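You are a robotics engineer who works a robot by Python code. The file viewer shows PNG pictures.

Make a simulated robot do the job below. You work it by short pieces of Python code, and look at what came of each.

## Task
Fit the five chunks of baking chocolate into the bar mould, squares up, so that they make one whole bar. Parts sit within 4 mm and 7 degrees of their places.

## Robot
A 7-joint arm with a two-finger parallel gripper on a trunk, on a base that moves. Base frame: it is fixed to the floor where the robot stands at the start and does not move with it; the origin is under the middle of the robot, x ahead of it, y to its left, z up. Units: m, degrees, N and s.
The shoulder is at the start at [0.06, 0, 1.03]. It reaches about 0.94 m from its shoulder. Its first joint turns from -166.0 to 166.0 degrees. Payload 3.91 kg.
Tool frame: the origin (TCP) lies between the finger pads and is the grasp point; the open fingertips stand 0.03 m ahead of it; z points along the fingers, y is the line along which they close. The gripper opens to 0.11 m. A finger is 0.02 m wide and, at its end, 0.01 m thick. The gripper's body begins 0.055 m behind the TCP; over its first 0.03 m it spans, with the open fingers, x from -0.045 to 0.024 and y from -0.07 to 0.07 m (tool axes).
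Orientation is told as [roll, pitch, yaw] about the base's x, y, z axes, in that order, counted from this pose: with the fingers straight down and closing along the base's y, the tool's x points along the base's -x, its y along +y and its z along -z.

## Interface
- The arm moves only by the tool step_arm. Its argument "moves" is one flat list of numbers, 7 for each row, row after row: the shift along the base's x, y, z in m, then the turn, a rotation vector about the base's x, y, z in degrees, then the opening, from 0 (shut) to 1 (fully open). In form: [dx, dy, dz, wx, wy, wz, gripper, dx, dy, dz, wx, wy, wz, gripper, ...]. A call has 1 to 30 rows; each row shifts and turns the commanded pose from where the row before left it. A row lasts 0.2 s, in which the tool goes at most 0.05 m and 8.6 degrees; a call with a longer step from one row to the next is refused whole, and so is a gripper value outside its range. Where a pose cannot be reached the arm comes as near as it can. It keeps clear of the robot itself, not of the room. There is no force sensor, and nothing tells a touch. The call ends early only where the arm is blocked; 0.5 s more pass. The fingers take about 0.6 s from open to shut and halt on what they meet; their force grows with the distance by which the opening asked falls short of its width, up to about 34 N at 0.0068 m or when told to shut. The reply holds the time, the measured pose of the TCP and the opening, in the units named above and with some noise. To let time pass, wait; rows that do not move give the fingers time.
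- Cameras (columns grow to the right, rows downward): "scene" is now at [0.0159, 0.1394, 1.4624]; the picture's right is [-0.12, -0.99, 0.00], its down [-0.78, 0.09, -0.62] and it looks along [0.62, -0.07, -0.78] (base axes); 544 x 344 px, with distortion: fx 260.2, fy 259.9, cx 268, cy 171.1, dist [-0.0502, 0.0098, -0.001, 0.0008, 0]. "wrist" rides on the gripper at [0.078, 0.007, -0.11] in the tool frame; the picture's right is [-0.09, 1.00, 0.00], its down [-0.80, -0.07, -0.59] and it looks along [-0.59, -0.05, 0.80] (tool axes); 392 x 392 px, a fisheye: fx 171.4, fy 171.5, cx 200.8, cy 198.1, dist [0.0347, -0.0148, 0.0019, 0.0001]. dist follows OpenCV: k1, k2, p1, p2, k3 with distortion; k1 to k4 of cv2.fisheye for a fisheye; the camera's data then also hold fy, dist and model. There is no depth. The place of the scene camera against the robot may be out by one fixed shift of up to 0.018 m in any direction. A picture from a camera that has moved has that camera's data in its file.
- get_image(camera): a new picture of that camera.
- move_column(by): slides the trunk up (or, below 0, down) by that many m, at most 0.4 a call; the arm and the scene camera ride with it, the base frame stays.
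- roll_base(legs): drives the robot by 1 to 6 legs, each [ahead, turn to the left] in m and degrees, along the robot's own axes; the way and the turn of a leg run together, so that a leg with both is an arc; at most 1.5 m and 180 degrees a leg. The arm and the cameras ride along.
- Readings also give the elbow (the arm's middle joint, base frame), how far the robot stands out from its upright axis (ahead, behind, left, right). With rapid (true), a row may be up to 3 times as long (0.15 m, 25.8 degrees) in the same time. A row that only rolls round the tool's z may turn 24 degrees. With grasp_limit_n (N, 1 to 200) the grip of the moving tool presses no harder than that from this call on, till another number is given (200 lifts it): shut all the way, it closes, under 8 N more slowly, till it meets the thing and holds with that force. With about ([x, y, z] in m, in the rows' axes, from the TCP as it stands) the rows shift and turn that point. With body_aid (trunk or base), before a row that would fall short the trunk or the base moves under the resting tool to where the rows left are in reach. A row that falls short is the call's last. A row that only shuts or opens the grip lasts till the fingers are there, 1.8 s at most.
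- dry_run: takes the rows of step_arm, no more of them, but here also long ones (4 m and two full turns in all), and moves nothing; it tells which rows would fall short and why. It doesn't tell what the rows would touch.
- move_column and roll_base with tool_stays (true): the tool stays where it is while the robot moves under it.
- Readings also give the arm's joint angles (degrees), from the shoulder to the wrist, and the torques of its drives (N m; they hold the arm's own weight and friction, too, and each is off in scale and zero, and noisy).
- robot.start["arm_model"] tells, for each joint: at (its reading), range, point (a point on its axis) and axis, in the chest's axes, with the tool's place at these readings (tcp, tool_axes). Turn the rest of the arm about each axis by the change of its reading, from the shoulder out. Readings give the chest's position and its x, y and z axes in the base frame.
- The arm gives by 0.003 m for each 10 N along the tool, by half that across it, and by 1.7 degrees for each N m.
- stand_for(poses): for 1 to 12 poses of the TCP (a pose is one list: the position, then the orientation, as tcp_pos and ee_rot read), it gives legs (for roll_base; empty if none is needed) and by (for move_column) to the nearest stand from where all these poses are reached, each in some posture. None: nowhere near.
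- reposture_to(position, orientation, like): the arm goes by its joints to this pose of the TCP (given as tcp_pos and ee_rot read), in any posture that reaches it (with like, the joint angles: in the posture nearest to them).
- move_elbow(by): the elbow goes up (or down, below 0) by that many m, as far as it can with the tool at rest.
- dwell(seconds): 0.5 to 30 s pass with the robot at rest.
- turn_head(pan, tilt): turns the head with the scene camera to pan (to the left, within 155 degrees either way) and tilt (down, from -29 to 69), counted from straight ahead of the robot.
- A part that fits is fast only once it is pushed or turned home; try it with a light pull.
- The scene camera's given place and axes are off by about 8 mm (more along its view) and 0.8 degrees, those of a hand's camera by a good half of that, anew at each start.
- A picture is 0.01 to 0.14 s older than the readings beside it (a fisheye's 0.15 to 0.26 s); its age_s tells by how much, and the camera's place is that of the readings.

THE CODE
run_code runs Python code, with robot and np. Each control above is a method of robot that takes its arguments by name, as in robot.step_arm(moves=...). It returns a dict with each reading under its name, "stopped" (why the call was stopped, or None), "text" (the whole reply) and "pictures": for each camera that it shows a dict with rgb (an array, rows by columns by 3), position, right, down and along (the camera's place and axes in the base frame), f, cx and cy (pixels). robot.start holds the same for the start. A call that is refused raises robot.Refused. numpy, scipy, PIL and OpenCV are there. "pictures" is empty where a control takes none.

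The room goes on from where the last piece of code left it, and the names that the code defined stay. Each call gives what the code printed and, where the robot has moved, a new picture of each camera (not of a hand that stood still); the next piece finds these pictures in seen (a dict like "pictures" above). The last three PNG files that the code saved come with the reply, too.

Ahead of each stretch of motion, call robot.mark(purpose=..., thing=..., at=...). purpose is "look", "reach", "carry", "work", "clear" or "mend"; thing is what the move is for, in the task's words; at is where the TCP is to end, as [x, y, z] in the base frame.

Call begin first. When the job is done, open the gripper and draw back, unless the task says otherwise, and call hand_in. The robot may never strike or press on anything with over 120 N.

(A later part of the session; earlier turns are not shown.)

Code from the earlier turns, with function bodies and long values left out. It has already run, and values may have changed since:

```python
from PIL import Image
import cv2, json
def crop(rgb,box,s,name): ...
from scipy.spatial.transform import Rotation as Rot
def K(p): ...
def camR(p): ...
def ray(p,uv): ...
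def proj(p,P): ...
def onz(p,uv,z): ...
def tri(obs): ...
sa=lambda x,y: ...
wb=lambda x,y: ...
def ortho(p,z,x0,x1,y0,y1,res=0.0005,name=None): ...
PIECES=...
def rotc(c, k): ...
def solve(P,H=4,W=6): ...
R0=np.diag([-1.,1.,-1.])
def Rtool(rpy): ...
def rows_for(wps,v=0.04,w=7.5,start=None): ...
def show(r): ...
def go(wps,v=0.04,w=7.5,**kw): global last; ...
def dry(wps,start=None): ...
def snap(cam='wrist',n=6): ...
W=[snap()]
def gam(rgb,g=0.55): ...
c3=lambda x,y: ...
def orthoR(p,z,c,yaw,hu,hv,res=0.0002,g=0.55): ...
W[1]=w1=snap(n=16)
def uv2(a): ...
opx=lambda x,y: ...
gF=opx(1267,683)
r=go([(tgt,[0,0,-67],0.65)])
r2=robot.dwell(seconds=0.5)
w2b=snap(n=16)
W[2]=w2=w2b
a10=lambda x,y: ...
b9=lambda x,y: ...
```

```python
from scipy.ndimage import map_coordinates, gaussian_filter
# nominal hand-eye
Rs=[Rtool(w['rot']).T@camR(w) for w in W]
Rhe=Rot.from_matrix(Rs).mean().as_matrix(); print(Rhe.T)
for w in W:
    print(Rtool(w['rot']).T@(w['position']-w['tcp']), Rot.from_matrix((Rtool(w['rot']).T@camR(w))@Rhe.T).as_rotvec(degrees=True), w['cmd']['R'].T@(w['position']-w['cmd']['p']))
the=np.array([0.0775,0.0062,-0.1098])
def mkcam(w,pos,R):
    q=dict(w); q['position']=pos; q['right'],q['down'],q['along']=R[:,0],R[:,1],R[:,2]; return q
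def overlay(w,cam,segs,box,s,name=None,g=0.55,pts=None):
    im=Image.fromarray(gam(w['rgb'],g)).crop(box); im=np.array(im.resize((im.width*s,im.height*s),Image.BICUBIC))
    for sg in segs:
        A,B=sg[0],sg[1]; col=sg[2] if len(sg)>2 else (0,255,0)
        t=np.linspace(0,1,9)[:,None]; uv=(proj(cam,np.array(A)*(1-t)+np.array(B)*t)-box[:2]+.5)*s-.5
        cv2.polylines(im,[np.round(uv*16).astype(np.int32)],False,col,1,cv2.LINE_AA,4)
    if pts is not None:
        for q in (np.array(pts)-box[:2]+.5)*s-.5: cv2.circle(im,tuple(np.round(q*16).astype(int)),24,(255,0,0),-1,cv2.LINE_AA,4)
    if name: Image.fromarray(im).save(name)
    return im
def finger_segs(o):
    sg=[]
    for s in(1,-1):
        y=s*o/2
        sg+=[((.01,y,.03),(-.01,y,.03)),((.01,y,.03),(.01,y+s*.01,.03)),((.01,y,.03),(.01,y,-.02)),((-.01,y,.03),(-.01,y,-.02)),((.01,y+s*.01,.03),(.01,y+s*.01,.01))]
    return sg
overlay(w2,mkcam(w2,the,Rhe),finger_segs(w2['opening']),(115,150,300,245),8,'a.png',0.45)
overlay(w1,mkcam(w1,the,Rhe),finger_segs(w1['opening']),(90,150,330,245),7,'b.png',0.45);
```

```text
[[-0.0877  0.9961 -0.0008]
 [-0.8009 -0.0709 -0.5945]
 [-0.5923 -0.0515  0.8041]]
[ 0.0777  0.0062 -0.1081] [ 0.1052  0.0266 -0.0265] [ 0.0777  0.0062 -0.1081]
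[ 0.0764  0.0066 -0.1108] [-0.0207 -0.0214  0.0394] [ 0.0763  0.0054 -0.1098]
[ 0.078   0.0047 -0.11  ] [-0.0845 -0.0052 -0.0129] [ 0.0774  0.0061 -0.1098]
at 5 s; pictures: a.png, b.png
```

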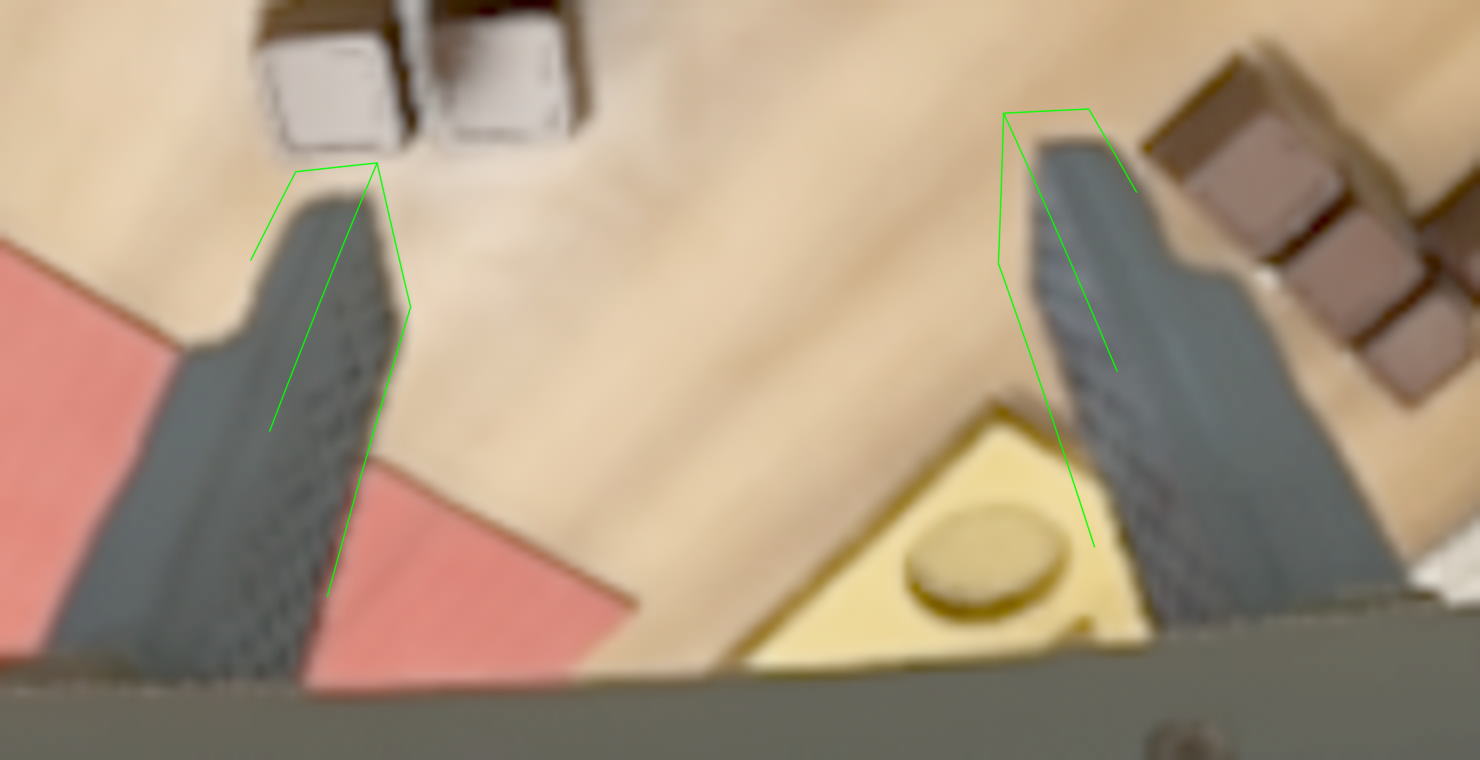

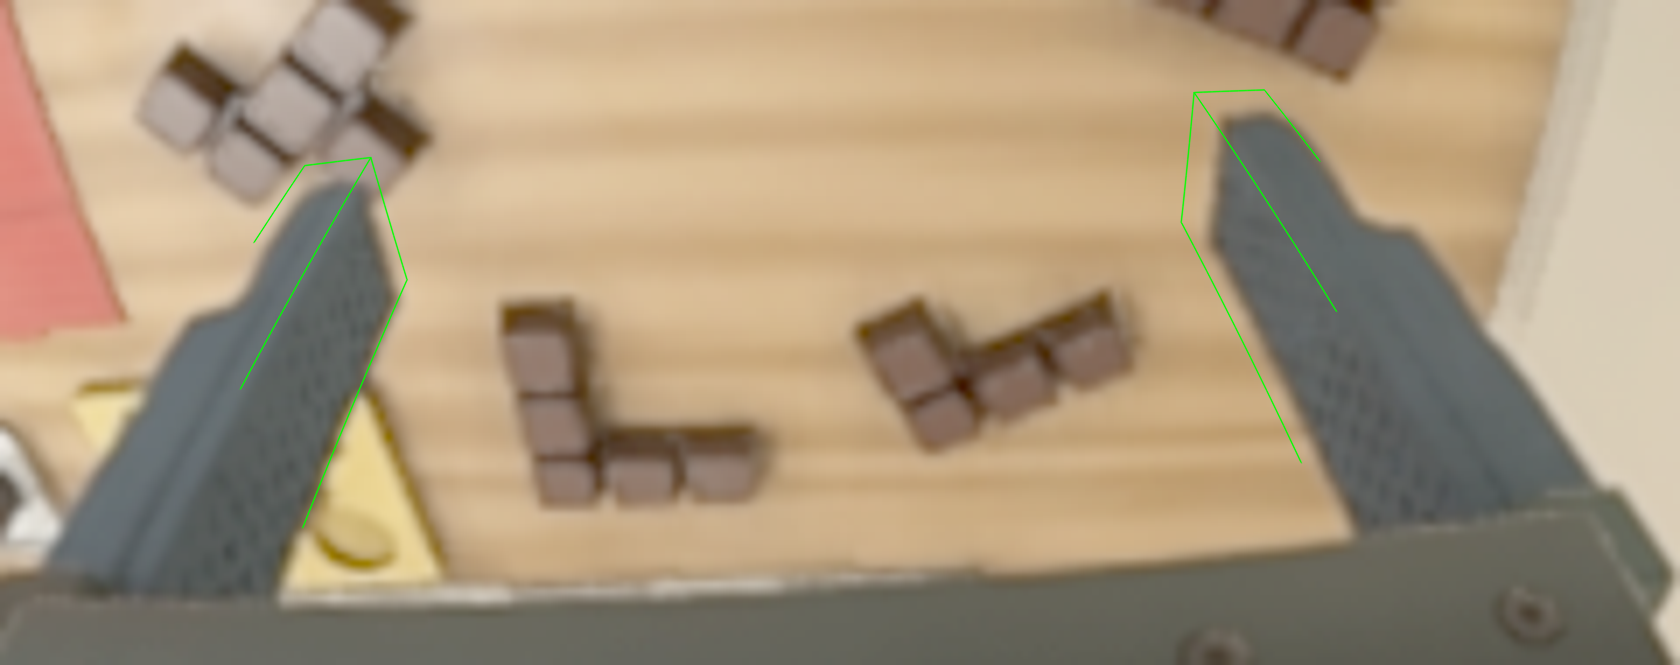

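```python
import copy,time
def Rz(a): a=np.radians(a); return np.array([[np.cos(a),-np.sin(a),0],[np.sin(a),np.cos(a),0],[0,0,1]])
def rv(v): return Rot.from_rotvec(v,degrees=True).as_matrix()
# parameters: lengths in mm, angles in degrees
PR={}; PRIOR={}
def par(n,v,s=None):
    PR[n]=np.array(v,float).ravel()
    if s is not None: PRIOR[n]=(PR[n].copy(),np.ones(len(PR[n]))*s)
par('he_t',[0,0,0],3); par('he_r',[0,0,0],0.4); par('zt',[803],20)
par('shape',[24,10.5,10.0,15],[2,2,2,5])  # pitch, half width at foot, half width at top, height
par('mould',[456,89,-19.3],20); par('mshape',[58,83,8,12,13,3],[5,5,3,5,5,2]) # half u, half v, wall, long wall height, short wall height, floor
par('fing',[2,0,30,10,0],[2,.3,1,1,.3]) # gap offset, x centre, tip z, half width, y centre
def toolpose(i,P=None):
    P=P or PR; w=W[i]; Rt=camR(w)@Rhe.T; pt=w['position']-Rt@the
    d=P['v%d'%i]; return pt+d[:3]/1000, rv(d[3:])@Rt
def camof(i,P=None):
    P=P or PR; pt,Rt=toolpose(i,P)
    return mkcam(W[i],pt+Rt@(the+P['he_t']/1000),Rt@rv(P['he_r'])@Rhe)
def cellsxy(name,P):
    c=np.array(PIECES[name[0]],float); c=c-np.array(ANCH[name[0]]); return -c*P['shape'][0]/1000
ANCH={'F':(0.5,1),'U':(0,1),'P':(0.5,0.5),'V':(0,1),'L':(0,1)}
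def objpose(name,i,P):
    q=P[name]
    if name=='mould' or name.startswith('mould'): return np.array([q[0],q[1],P['zt'][0]])/1000,Rz(q[2])
    if name[1]=='h':   # held: pose in the tool's frame, x ahead, y left, z up as for a hand at yaw 0
        pt,Rt=toolpose(i,P); Rg=Rt@R0
        return pt+Rg@(np.array([q[0],q[1],q[3]])/1000),Rg@rv([q[4],q[5],0])@Rz(q[2])
    z=P['zt'][0]+(P['mshape'][5] if name[1]=='m' else 0)
    return np.array([q[0],q[1],z])/1000,Rz(q[2])
SQ=np.array([[1,1],[-1,1],[-1,-1],[1,-1]],float)
def local_geo(name,P,i=None):
    """segments (n,2,3), kinds, boxes"""
    sg=[];kd=[];bx=[]
    if name.startswith('mould'):
        hu,hv,t,h1,h2,fl=P['mshape']/1000
        for s in(1,-1):
            sg+=[[(s*hu,-hv+t,h1),(s*hu,hv-t,h1)],[(s*(hu-t),-hv+t,h1),(s*(hu-t),hv-t,h1)],[(-hu,s*hv,h2),(hu,s*hv,h2)],[(-hu,s*(hv-t),h2),(hu,s*(hv-t),h2)]]
            kd+=[('rim',(s,0,0)),('rim',(-s,0,0)),('rim',(0,s,0)),('rim',(0,-s,0))]
            bx+=[((s*(hu-t/2),0,h1/2),(t/2,hv-t,h1/2)),((0,s*(hv-t/2),h2/2),(hu,t/2,h2/2))]
        return np.array(sg),kd,bx
    c,a0,a2,H=P['shape']/1000; C=cellsxy(name,P)
    for x,y in C:
        for k in range(4):
            p,q=SQ[k],SQ[(k+1)%4]; n=(p+q)/2
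            nb=np.any(np.linalg.norm(C-(np.array([x,y])+n*c),axis=1)<1e-3)
            sg.append([(x+p[0]*a2,y+p[1]*a2,H),(x+q[0]*a2,y+q[1]*a2,H)]); kd.append(('topn' if nb else 'top',(n[0],n[1],0)))
            sg.append([(x+p[0]*a0,y+p[1]*a0,0),(x+q[0]*a0,y+q[1]*a0,0)]); kd.append(('none' if nb else 'foot',(n[0],n[1],0)))
            if nb: bx.append(((x+n[0]*c/2,y+n[1]*c/2,H/4),(a0,a0,H/4)))
        bx.append(((x,y,H/2),(a2,a2,H/2))); bx.append(((x,y,H/6),(a0,a0,H/6)))
    return np.array(sg),kd,bx
def fing_geo(i,P):
    g,xc,zt,hw,yc=P['fing']/1000; o=W[i]['opening']/2+g; sg=[];kd=[];bx=[]
    for s in(1,-1):
        y=s*o+yc
        sg+=[[(xc+hw,y,zt),(xc-hw,y,zt)],[(xc+hw,y,zt),(xc+hw,y+s*.007,zt)],[(xc-hw,y,zt),(xc-hw,y,zt-.04)]]
        kd+=[('fin',(0,-s,0)),('fin',(1,0,0)),('fin',(0,-s,0))]
        bx+=[((xc,y+s*.005,zt-.04),(hw,.005,.04)),((xc,y+s*.009,zt-.055),(hw+.002,.009,.03))]
    return np.array(sg),kd,bx
def geo(name,i,P):
    if name=='fing':
        p,R=toolpose(i,P); sg,kd,bx=fing_geo(i,P)
    elif name.startswith('red'):
        q=P[name]; p=np.array([q[0],q[1],P['zt'][0]+0.7])/1000; R=Rz(PR0[name][0]+q[2]); L=PR0[name][1]
        sg=np.array([[(0,-L/2,0),(0,L/2,0)]]);kd=[('red',(1,0,0))];bx=[]
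    else:
        p,R=objpose(name,i,P); sg,kd,bx=local_geo(name,P)
    return sg@R.T+p,kd,(p,R,bx)
def cast(o,D,body):
    p,R,bx=body; ol=(o-p)@R; Dl=D@R; T=np.full(len(D),np.inf)
    Dl=np.where(np.abs(Dl)<1e-9,1e-9,Dl)
    for c,h in bx:
        t1=(np.array(c)-h-ol)/Dl; t2=(np.array(c)+h-ol)/Dl
        a=np.minimum(t1,t2).max(1); b=np.maximum(t1,t2).min(1)
        T=np.where((a<b)&(a>0),np.minimum(T,a),T)
    return T
PR0={}
def addview(i,objs):
    par('v%d'%i,[0]*6,[.5,.5,.5,.08,.08,.08]); VIS[i]=objs
VIS={}; MEAS={}
def samples(i,name,P,step=2.0):
    cam=camof(i,P); sg,kd,body=geo(name,i,P); o=cam['position']
    others=[geo(n,i,P)[2] for n in VIS[i] if n!=name and not n.startswith('red')]
    out=[]
    for k,(s,(kind,n)) in enumerate(zip(sg,kd)):
        if kind=='none': continue
        uv=proj(cam,s); L=np.linalg.norm(uv[1]-uv[0]); m=int(L/step)
        if m<2: continue
        e=min(0.3,2.5/L); t=np.linspace(e,1-e,m); X=s[0]+(s[1]-s[0])*t[:,None]
        u=proj(cam,X); d=proj(cam,X+(s[1]-s[0])*1e-3)-u; d/=np.linalg.norm(d,axis=1,keepdims=True); N=np.c_[-d[:,1],d[:,0]]
        nw=body[1]@np.array(n,float); sgn=np.sign(((proj(cam,X+nw*1e-4)-u)*N).sum(1)); N*=sgn[:,None]
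        dist=np.linalg.norm(X-o,axis=1)
        ok=(np.hypot(u[:,0]-W[i]['cx'],u[:,1]-W[i]['cy'])<191)&(u[:,1]<222)&(u[:,0]<387)&(u[:,1]>4)&(u[:,0]>4)
        Do=ray(cam,u+2.0*N); Di=ray(cam,u-1.5*N); Dm=ray(cam,u+0.7*N)
        for b in others:
            for D in(Do,Di,ray(cam,u+3.5*N)):
                T=cast(o,D,b); ok&=~(T<dist+(0.03 if kind in('top','foot','fin') else 0))
        facing=((o-X)@nw)>0
        kk=kind
        if kind in('top','topn','foot'):
            free=np.isinf(cast(o,Do,body))&np.isinf(cast(o,Dm,body))
            if kind=='foot': ok&=free&facing
            else:
                ang=((o-X)@nw)/dist
                sil=free&(ang<-0.03)
                ok&=sil
        for j in np.nonzero(ok)[0]: out.append((k,t[j],u[j],N[j],kk))
    return out
def measure(i,name,P,rng=2.5):
    w=W[i]; sm=samples(i,name,P); res=[]
    if 'ch' not in w:
        f=w['rgb'].astype(float); w['ch']={'lum':f@[.4,.45,.15],'red':f[...,1]*1.6-f[...,0]*.6,'blue':f[...,2],'r':f[...,0]}
    ss=np.arange(-rng-1,rng+1.01,0.1)
    for k,t,u,N,kind in sm:
        ch,pol={'top':('lum',1),'foot':('lum',1),'topn':('lum',1),'rim':('blue',-1),'red':('red',1),'fin':('r',1)}[kind]
        d=np.array([N[1],-N[0]]); pts=u+ss[:,None,None]*N+np.array([-.7,0,.7])[None,:,None]*d
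        if ch+'s' not in w['ch']:
            from scipy.ndimage import spline_filter; w['ch'][ch+'s']=spline_filter(w['ch'][ch])
        v=map_coordinates(w['ch'][ch+'s'],[pts[...,1].ravel(),pts[...,0].ravel()],order=3,prefilter=False).reshape(len(ss),3).mean(1)
        g=pol*(v[10:]-v[:-10]); s2=(ss[10:]+ss[:-10])/2
        j=np.argmax(g*np.exp(-.5*(s2/(rng*1.2))**2)); 
        while 0<j<len(g)-1 and max(g[j-1],g[j+1])>g[j]: j+= 1 if g[j+1]>g[j-1] else -1
        if j<=0 or j>=len(g)-1 or g[j]<8: continue
        off=s2[j]+0.05*(g[j-1]-g[j+1])/(g[j-1]-2*g[j]+g[j+1]-1e-9)
        res.append((k,t,*(u+off*N),*N,min(1,g[j]/30)))
    MEAS[(i,name)]=np.array(res).reshape(-1,7)
def resid(i,name,P,cam=None):
    M=MEAS[(i,name)]
    if len(M)==0: return np.zeros(0)
    cam=cam or camof(i,P); sg=geo(name,i,P)[0]; s=sg[M[:,0].astype(int)]; X=s[:,0]+(s[:,1]-s[:,0])*M[:,1:2]
    return ((M[:,2:4]-proj(cam,X))*M[:,4:6]).sum(1)
def deps(i,name):
    d={'he_t','he_r','v%d'%i,name}
    if name!='fing': d|={'zt'}
    if name.startswith('mould'): d|={'mshape'}
    elif name[0] in 'FUPVL': d|={'shape','mshape'}
    return d
def fit(free,pairs,its=4,rng=2.5,verbose=True,sig=0.5):
    idx={};n=0
    for f in free: idx[f]=slice(n,n+len(PR[f])); n+=len(PR[f])
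    for it in range(its):
        for i,nm in pairs: measure(i,nm,PR,rng if it==0 else max(1.5,rng*0.7**it))
        Js=[];rs=[];ws=[]
        for i,nm in pairs:
            r=resid(i,nm,PR)
            if len(r)==0: continue
            J=np.zeros((len(r),n))
            for f in deps(i,nm)&set(free):
                for k in range(len(PR[f])):
                    old=PR[f][k]; PR[f][k]=old+0.01; J[:,idx[f].start+k]=(resid(i,nm,PR)-r)/0.01; PR[f][k]=old
            Js.append(J);rs.append(r);ws.append(MEAS[(i,nm)][:,6])
        J=np.vstack(Js);r=np.concatenate(rs);w0_=np.concatenate(ws); dx=np.zeros(n)
        for irl in range(8):
            e=r+J@dx; w=w0_/(1+(e/(0.35 if irl>2 else 1.0))**2)/sig**2
            A=J.T@(J*w[:,None]); b=-J.T@(w*r)
            for f in free:
                m,s=PRIOR.get(f,(PR[f],np.ones(len(PR[f]))*10)); ii=np.arange(n)[idx[f]]
                A[ii,ii]+=1/s**2; b[ii]+=(m-PR[f])/s**2
            dx=np.linalg.solve(A,b)
        for f in free: PR[f]=PR[f]+dx[idx[f]]
    sd=np.sqrt(np.diag(np.linalg.inv(A)))
    if verbose:
        for f in free:
            if not f.startswith('red'): print(f,np.round(PR[f],2),'+-',np.round(sd[idx[f]],2))
        print(' '.join('%d%s:%d/%.2f'%(i,nm,len(MEAS[(i,nm)]),np.median(np.abs(resid(i,nm,PR)))) for i,nm in pairs if len(MEAS[(i,nm)])))
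def view(i,box,s,name=None,g=0.55,objs=None,pts=True):
    sg=[];pp=[]
    for nm in objs or VIS[i]:
        S_,kd,_=geo(nm,i,PR)
        sg+=[(a[0],a[1],(0,200,255) if k[0]=='foot' else (0,255,0)) for a,k in zip(S_,kd) if k[0]!='none']
        if (i,nm) in MEAS: pp+=list(MEAS[(i,nm)][:,2:4])
    return overlay(W[i],camof(i),sg,np.array(box),s,name,g,np.array(pp).reshape(-1,2) if pts else None)
def initpiece(nm,XY):
    """XY: world xy (m) of the cells in PIECES order"""
    C=cellsxy(nm,PR); XY=np.array(XY)[:,:2]; a=C-C.mean(0); b=XY-XY.mean(0)
    th=np.degrees(np.arctan2((a[:,0]*b[:,1]-a[:,1]*b[:,0]).sum(),(a*b).sum())); t=XY.mean(0)-Rz(th)[:2,:2]@C.mean(0)
    par(nm,[t[0]*1000,t[1]*1000,th]); print(nm,PR[nm],np.abs(C@Rz(th)[:2,:2].T+t-XY).max())
initpiece('U0',[opx(*q) for q in[(765,905),(860,910),(955,915),(755,1000),(945,1008)]])
initpiece('V0',[opx(*q) for q in[(912,172),(1008,175),(1103,178),(1100,275),(1096,370)]])
initpiece('L0',[opx(*q) for q in[(458,318),(545,277),(633,236),(672,325)]])
initpiece('P0',[opx(*q) for q in[(228,708),(315,748),(403,788),(188,797),(275,836)]])
initpiece('F0',[opx(*q) for q in[(1228,783),(1303,717),(1373,653),(1232,650),(1438,725)]])
initpiece('F1',onz(w2,[b9(*q) for q in[(275,185),(310,390),(340,580),(520,375),(145,595)]],0.817))
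reds=[]
rc=onz(w1,[c3(335,134),c3(358,292),c3(241,328),c3(324,588),c3(215,180)],0.803)
for k,(a,b) in enumerate([(2,1),(3,2),(0,4)]):
    A,B=rc[a],rc[b]; d=(B-A)[:2]; ang=np.degrees(np.arctan2(d[1],d[0]))-90
    nm='red%d'%k; PR0[nm]=(ang,np.linalg.norm(d)*0.85); par(nm,[*((A+B)[:2]*500),0],5); reds.append(nm); print(nm,ang)
addview(0,['mould','P0','U0','L0','fing']+reds); addview(1,['mould','P0','U0','L0','V0','F0','fing']+reds); addview(2,['mould','U0','L0','V0','F1','fing']+reds)
PR['he_r'][:]=0
view(1,(60,10,320,240),6,'a.png'); view(2,(30,0,380,240),5,'b.png');view(0,(60,110,300,240),6,'c.png');
```

```text
U0 [559.4359  25.1839 -22.4837] 0.0009622970696840927
V0 [720.8509 -69.8444 -21.0948] 0.00016658373778688507
L0 [734.3235  47.7702   5.7395] 0.00024131012699451365
P0 [641.2052 157.4506 -43.3701] 0.00018819677982373495
F0 [579.4868 -90.0756  23.6914] 0.001007934338817712
F1 [556.0302 -68.0681  22.2527] 0.0006320749161617956
red0 -19.66458112684917
red1 69.28344423801735
red2 -201.7977098925055
at 5 s; pictures: a.png, b.png, c.png
```

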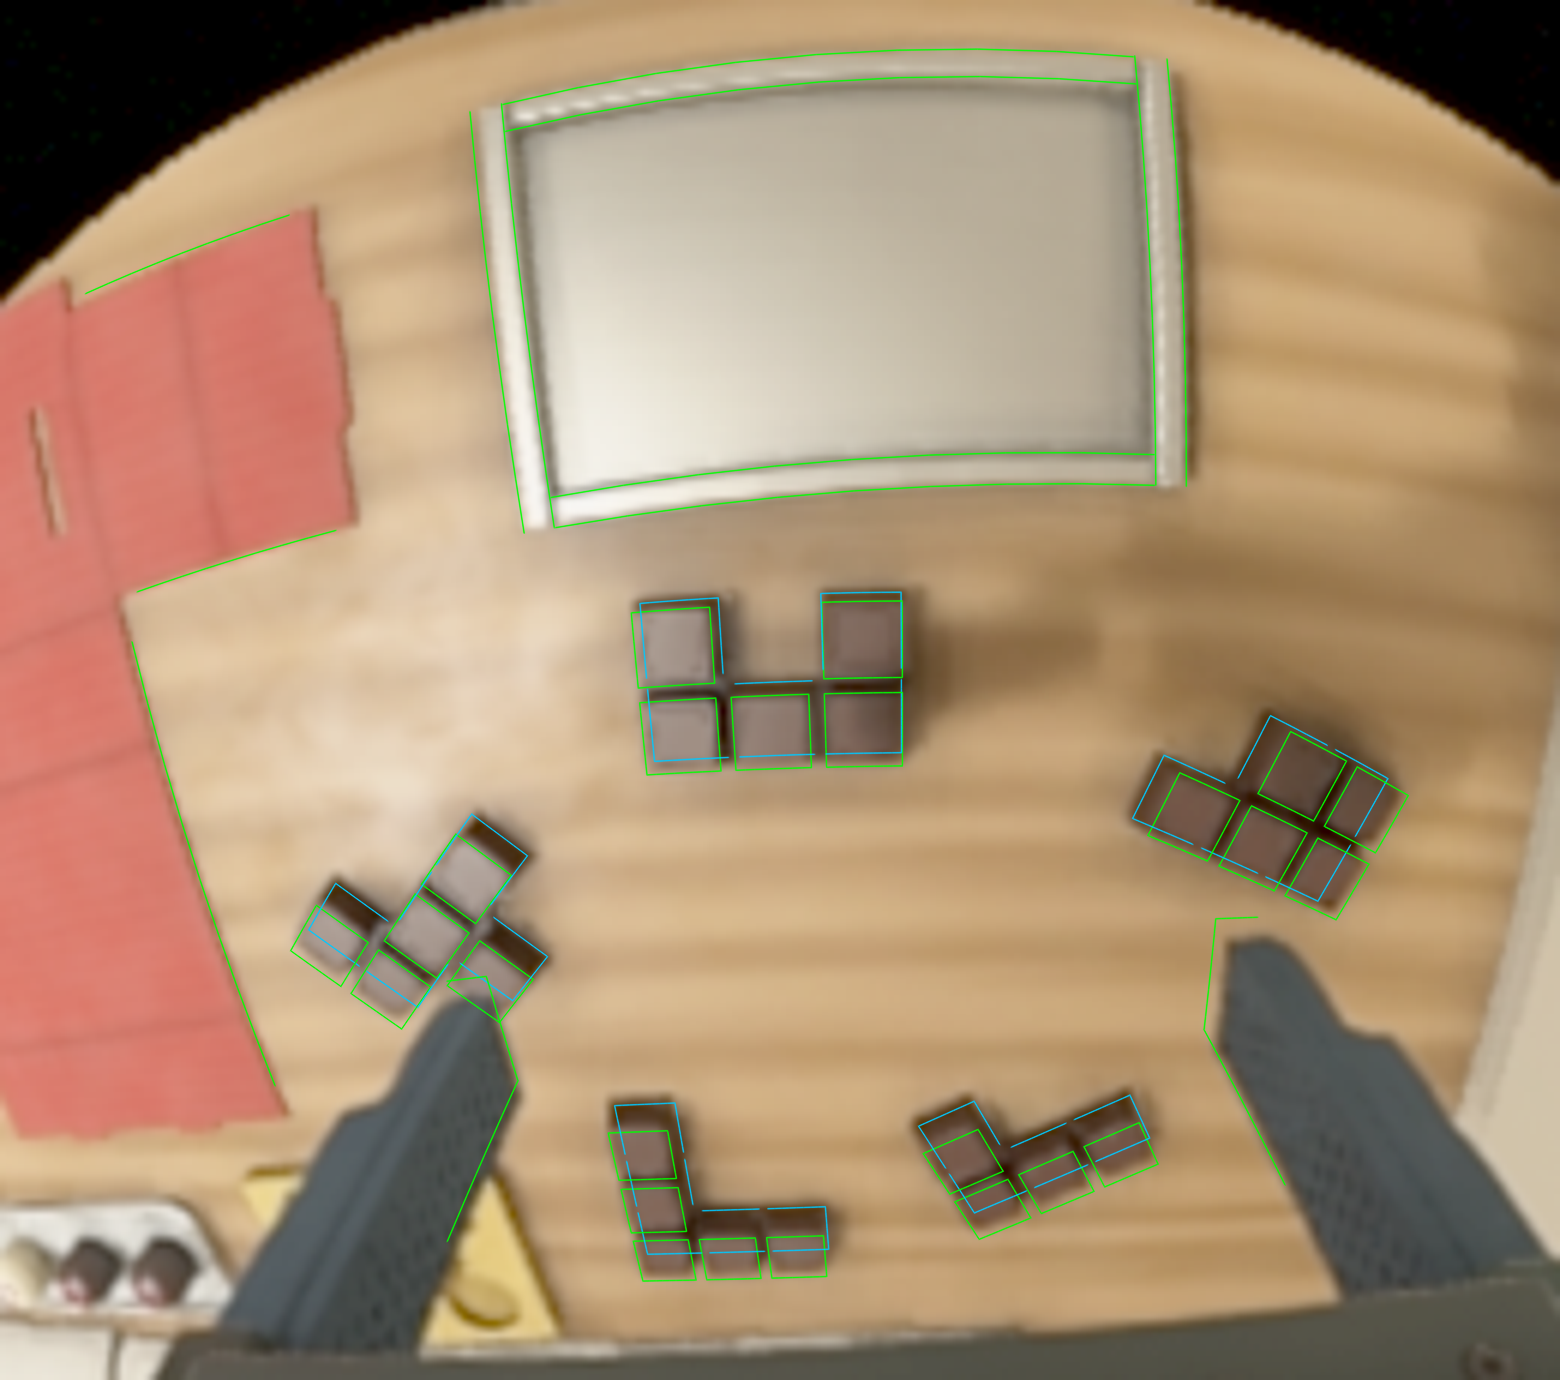

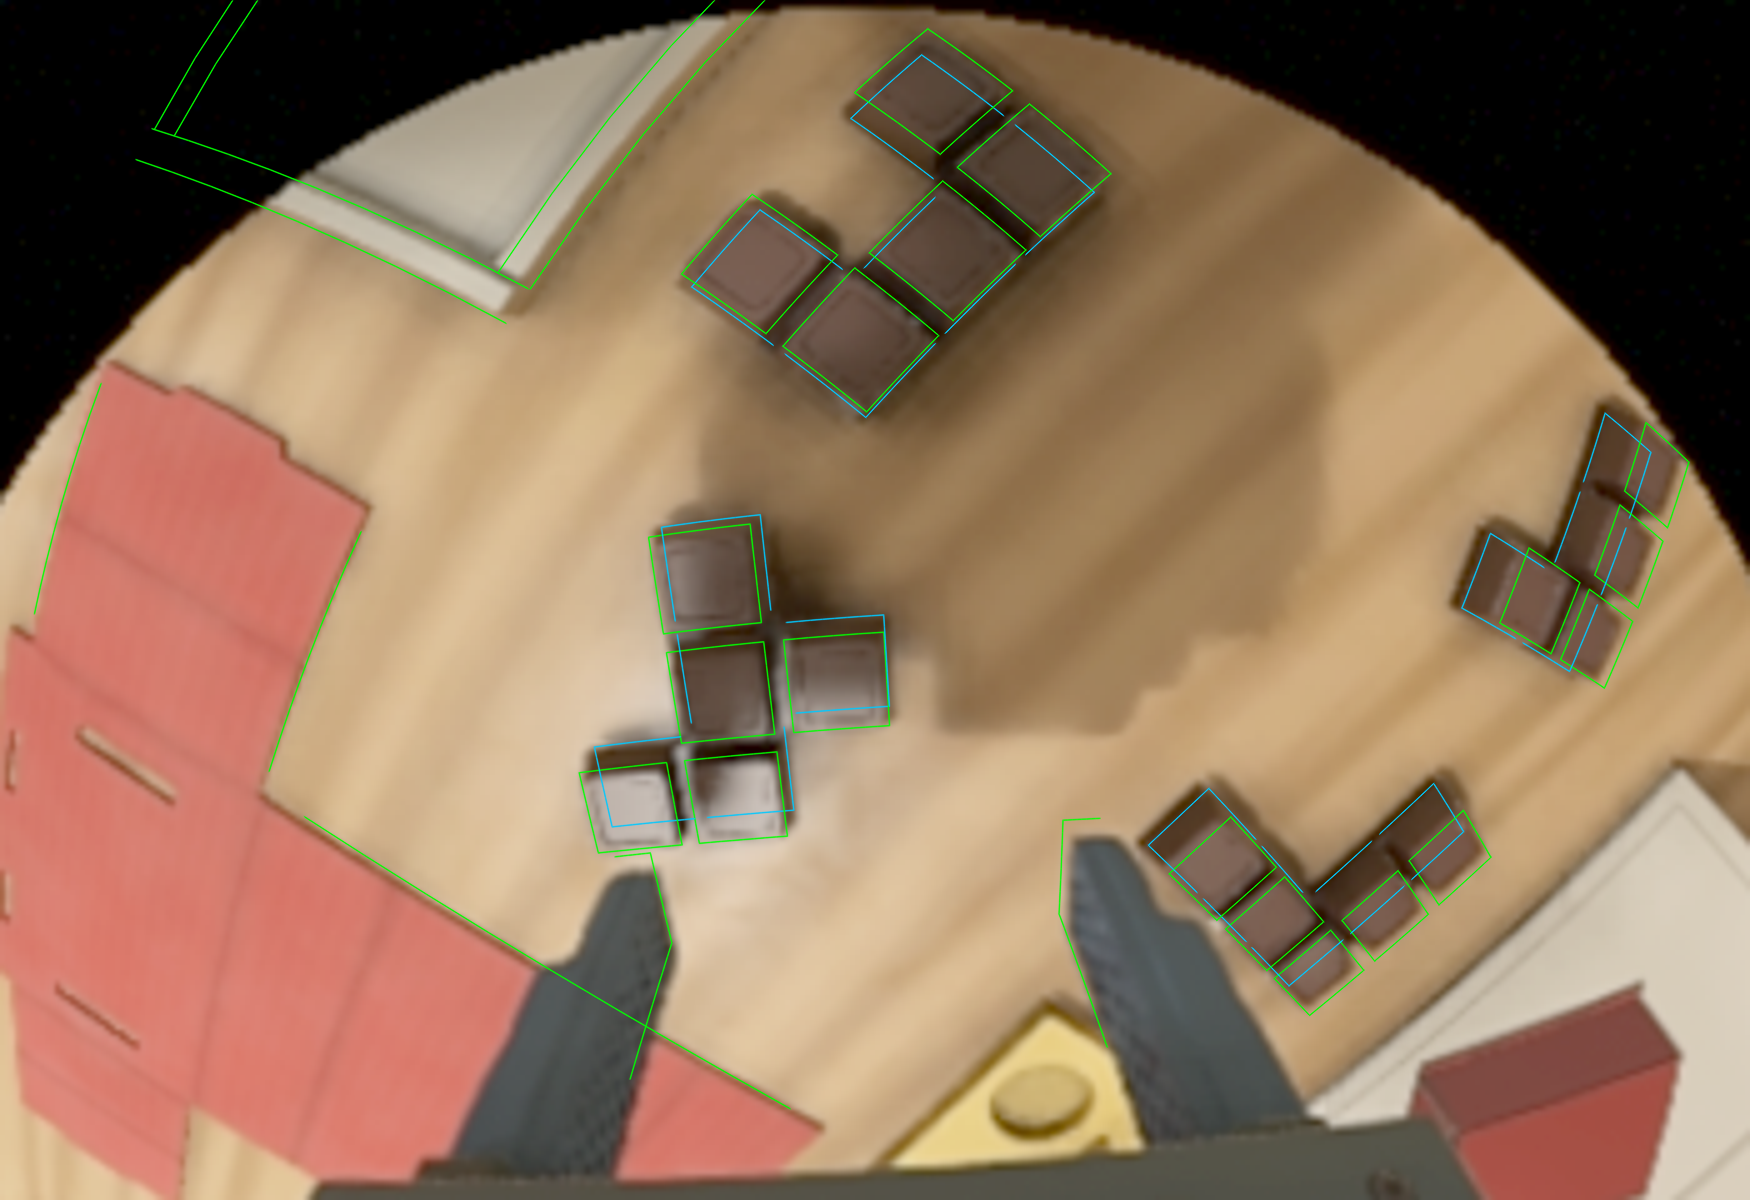

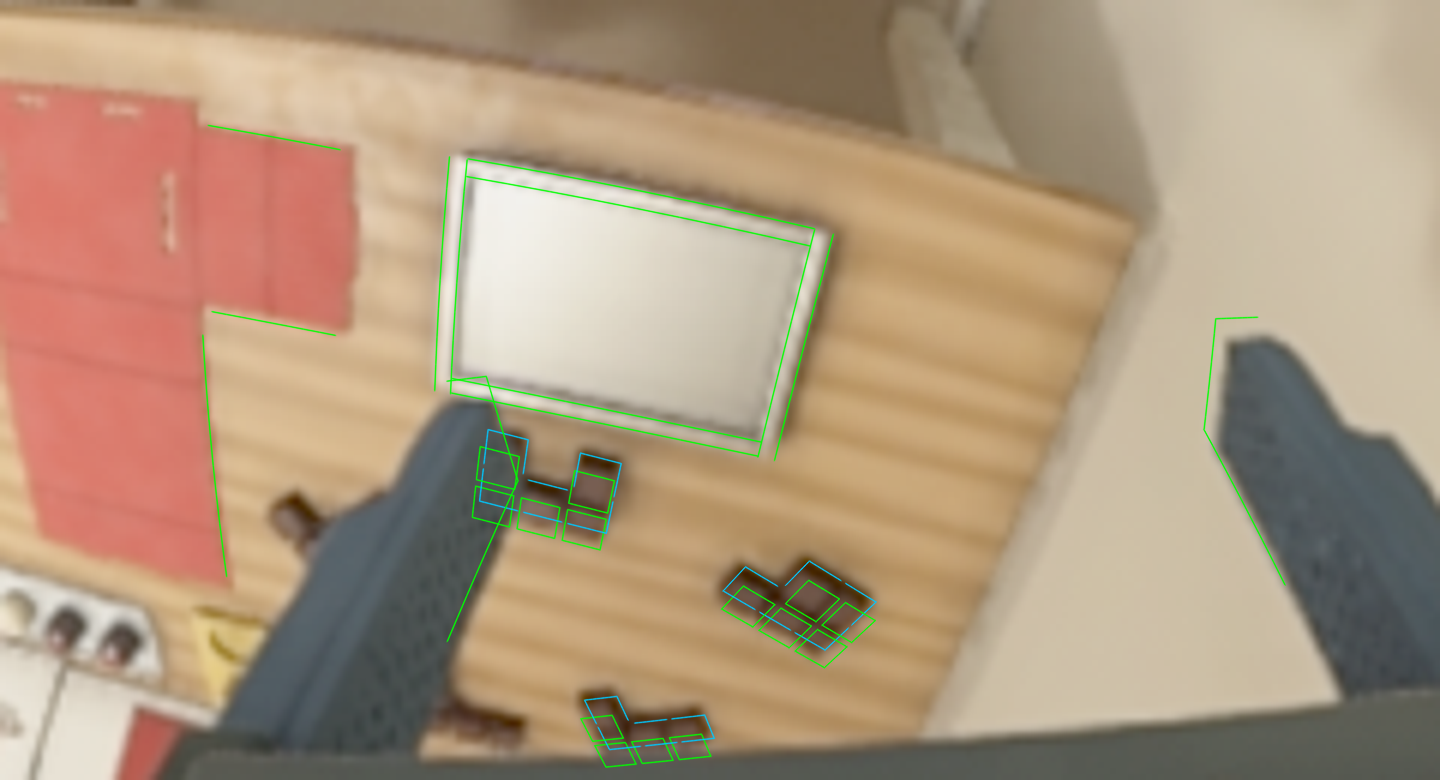

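```python
PR['fing'][:]=[2.5,0,30,10,0]; PR['he_t'][:]=[1.5,-1,2]
allpairs=lambda views:[(i,n) for i in views for n in VIS[i]]
objs=['mould','U0','V0','L0','P0','F0','F1']+reds
t0=time.time()
free=['he_t','he_r','zt','shape','mshape','fing','v0','v1','v2']+objs
fit(free,allpairs([0,1,2]),its=5,rng=3.5); print(time.time()-t0)
view(1,(60,10,320,240),6,'a.png'); view(2,(30,0,380,240),5,'b.png');view(0,(60,110,300,240),6,'c.png');
```

```text
he_t [ 0.78 -1.13  3.77] +- [0.49 0.41 1.11]
he_r [ 0.11  0.   -0.07] +- [0.08 0.09 0.09]
zt [800.4] +- [1.36]
shape [24.16 10.86  9.46 15.3 ] +- [0.1  0.15 0.18 0.33]
mshape [56.59 80.36  5.88 14.38 16.39  3.  ] +- [0.14 0.3  0.08 0.43 1.13 2.  ]
fing [ 1.24 -0.06 29.57  9.64  0.  ] +- [0.23 0.29 0.95 0.11 0.29]
v0 [ 0.46  0.12  0.45 -0.04 -0.08  0.03] +- [0.47 0.46 0.46 0.07 0.07 0.06]
v1 [-0.51  0.04 -0.36  0.02  0.11  0.04] +- [0.36 0.36 0.35 0.07 0.07 0.06]
v2 [ 0.05 -0.16 -0.09 -0.02 -0.03 -0.04] +- [0.42 0.42 0.4  0.07 0.07 0.06]
mould [454.57  87.74 -19.61] +- [0.53 0.48 0.12]
U0 [556.84  24.45 -22.08] +- [0.58 0.53 0.32]
V0 [715.65 -68.62 -20.61] +- [0.91 0.73 0.33]
L0 [727.83  46.42   5.67] +- [0.97 0.68 0.36]
P0 [636.29 155.04 -42.54] +- [0.8  0.68 0.52]
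F0 [575.77 -89.71  22.09] +- [0.68 0.7  0.59]
F1 [554.54 -67.67  22.85] +- [0.55 0.64 0.28]
0mould:180/0.12 0P0:23/0.19 0U0:19/0.13 0fing:48/0.09 0red0:10/0.09 0red1:20/0.17 0red2:11/0.08 1mould:346/0.17 1P0:45/0.09 1U0:49/0.13 1L0:41/0.06 1V0:40/0.17 1F0:38/0.16 1fing:53/0.07 1red0:17/0.20 1red1:39/0.06 1red2:18/0.12 2mould:86/0.15 2U0:52/0.11 2L0:51/0.09 2V0:51/0.04 2F1:77/0.26 2fing:52/0.07 2red0:25/0.12 2red1:39/0.06 2red2:19/0.15
30.782368659973145
at 5 s; pictures: a.png, b.png, c.png
```

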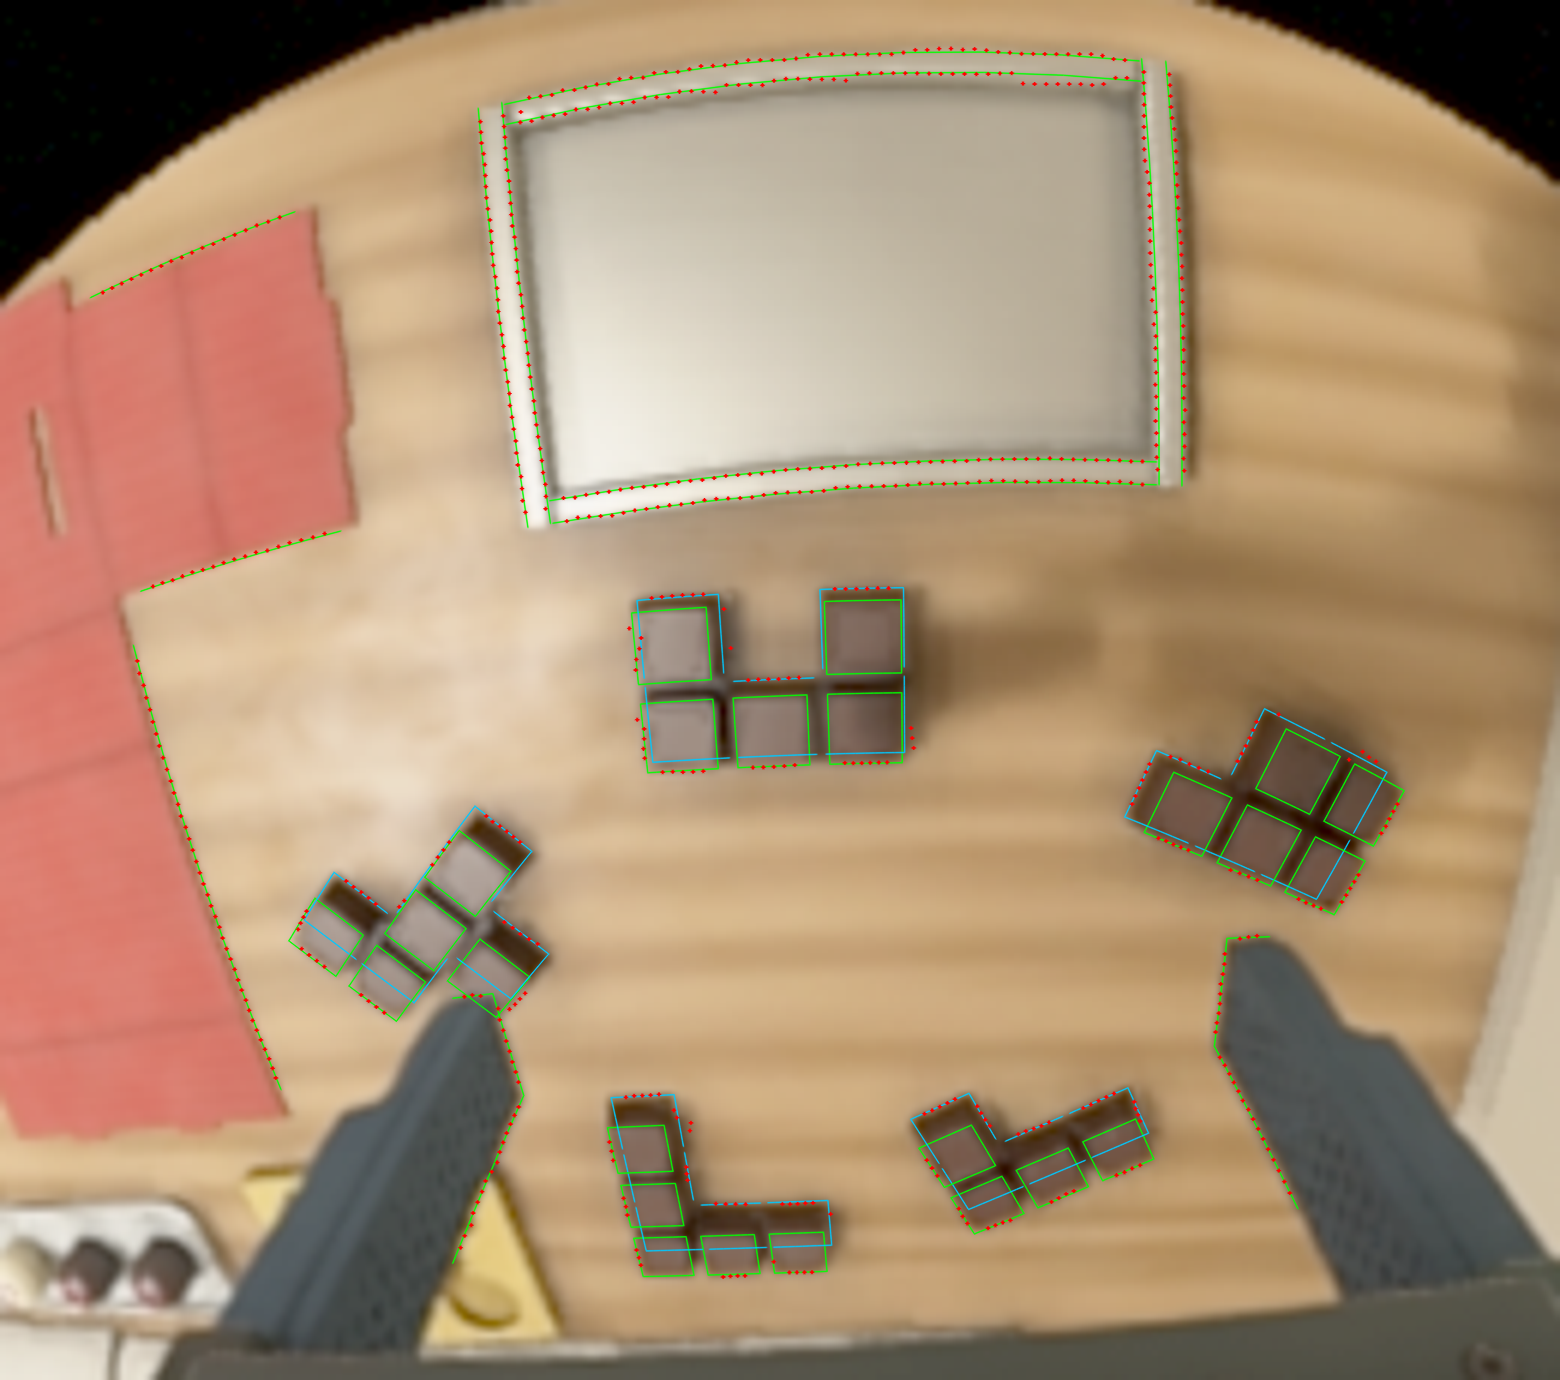

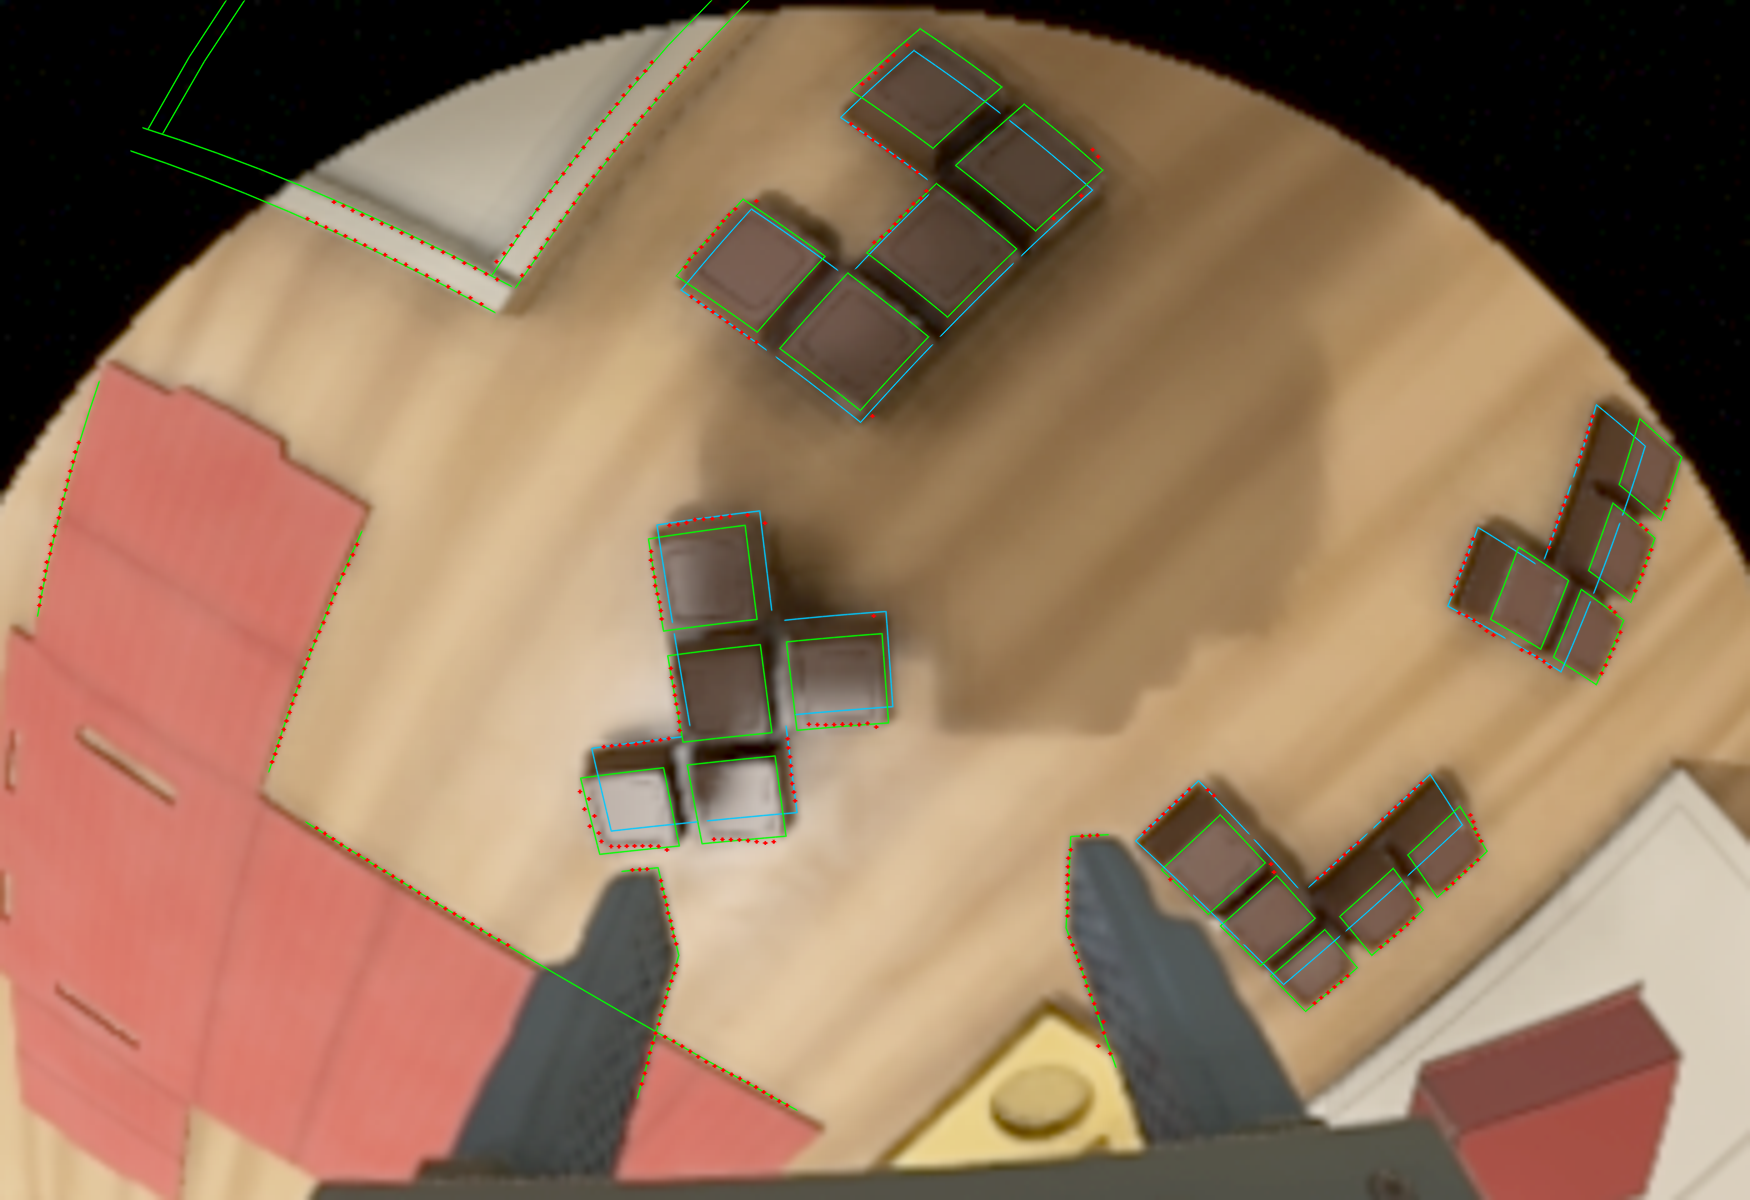

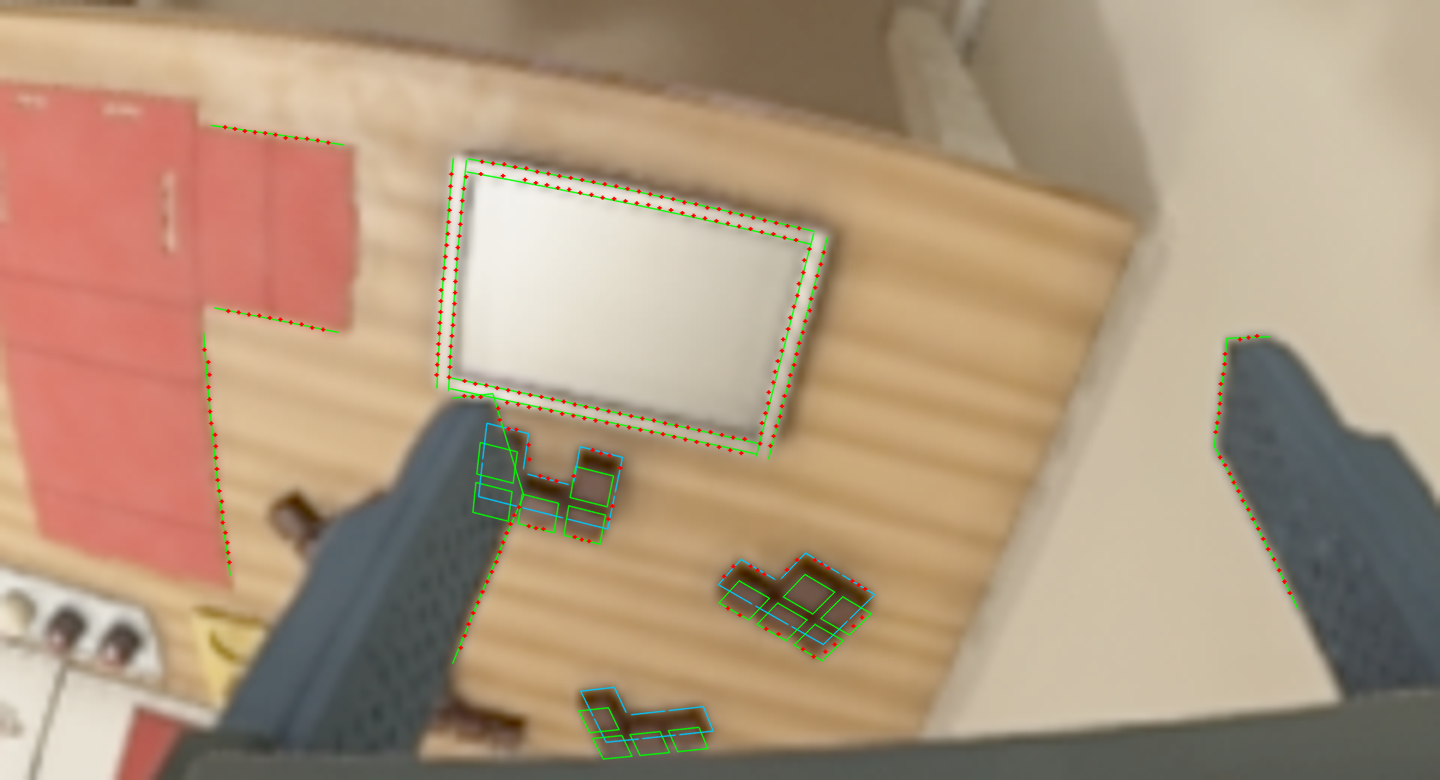

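```python
def newview(objs,n=12):
    W.append(snap(n=n)); i=len(W)-1; addview(i,objs); return i
def yawof(R): M=R@R0; return np.degrees(np.arctan2(M[1,0],M[0,0]))
def tocmd(i,p,yaw):
    """command that brings the tool (as fitted in view i) to p, yaw"""
    pt,Rt=toolpose(i); c=W[i]['cmd']
    return np.array(p)+(c['p']-pt), Rtool([0,0,yaw+((yawof(c['R'])-yawof(Rt)+180)%360-180)])
for i in range(3): pt,Rt=toolpose(i); print(i,pt,W[i]['cmd']['p'],W[i]['tcp'],Rot.from_matrix(Rt@R0).as_euler('xyz',degrees=True))
q=PR['F1']; g=np.array([q[0]/1000,q[1]/1000,0.834]); yaw=q[2]-90
p,R=tocmd(2,g,yaw)
robot.mark(purpose='reach',thing='F-shaped chunk of baking chocolate',at=list(g))
r=go([(p+[0,0,0.022],R,0.57,2),(p+[0,0,0.018],R,0.56,1)])
par('F2',PR['F1'])
i=newview(['mould','U0','V0','F2','fing']+reds)
fit(['v%d'%i,'F2'],allpairs([i]),its=3)
print(toolpose(i)[0],yawof(toolpose(i)[1]))
view(i,(130,90,290,230),8,'a.png');
```

```text
0 [0.3597 0.1997 1.1163] [0.3595 0.1997 1.1176] [0.3595 0.1997 1.1176] [-0.146   0.0482  0.0596]
1 [0.5757 0.0396 0.9747] [0.575 0.04  0.975] [0.575  0.0396 0.974 ] [  0.1037   0.0893 -18.5945]
2 [ 0.5801 -0.0899  0.8799] [ 0.5797 -0.0898  0.88  ] [ 0.5814 -0.0897  0.8798] [  0.2053  -0.0388 -66.923 ]
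{'t': 5.8, 'tcp_pos': [0.5554, -0.0676, 0.8502], 'ee_rot': [0.2, 0.0, -67.5], 'opening': 0.0617, 'stopped': None, 'joint angles': [-4.0, 37.6, -15.4, 106.2, 15.2, 38.1, 47.1], 'joint torques': [-0.19, -17.22, -1.0, -4.28, 0.1, 0.0, -0.05]}
v3 [ 0.75 -0.59 -0.69  0.01 -0.22  0.1 ] +- [0.11 0.1  0.11 0.07 0.04 0.03]
F2 [555.01 -67.92  21.99] +- [0.16 0.16 0.26]
3mould:147/0.14 3U0:28/0.80 3V0:43/0.05 3F2:86/0.24 3fing:13/1.86 3red0:25/0.07 3red1:15/0.08 3red2:25/0.30
[ 0.5545 -0.0675  0.8508] -67.3850860810712
at 6 s; pictures: scene, wrist, a.png
```

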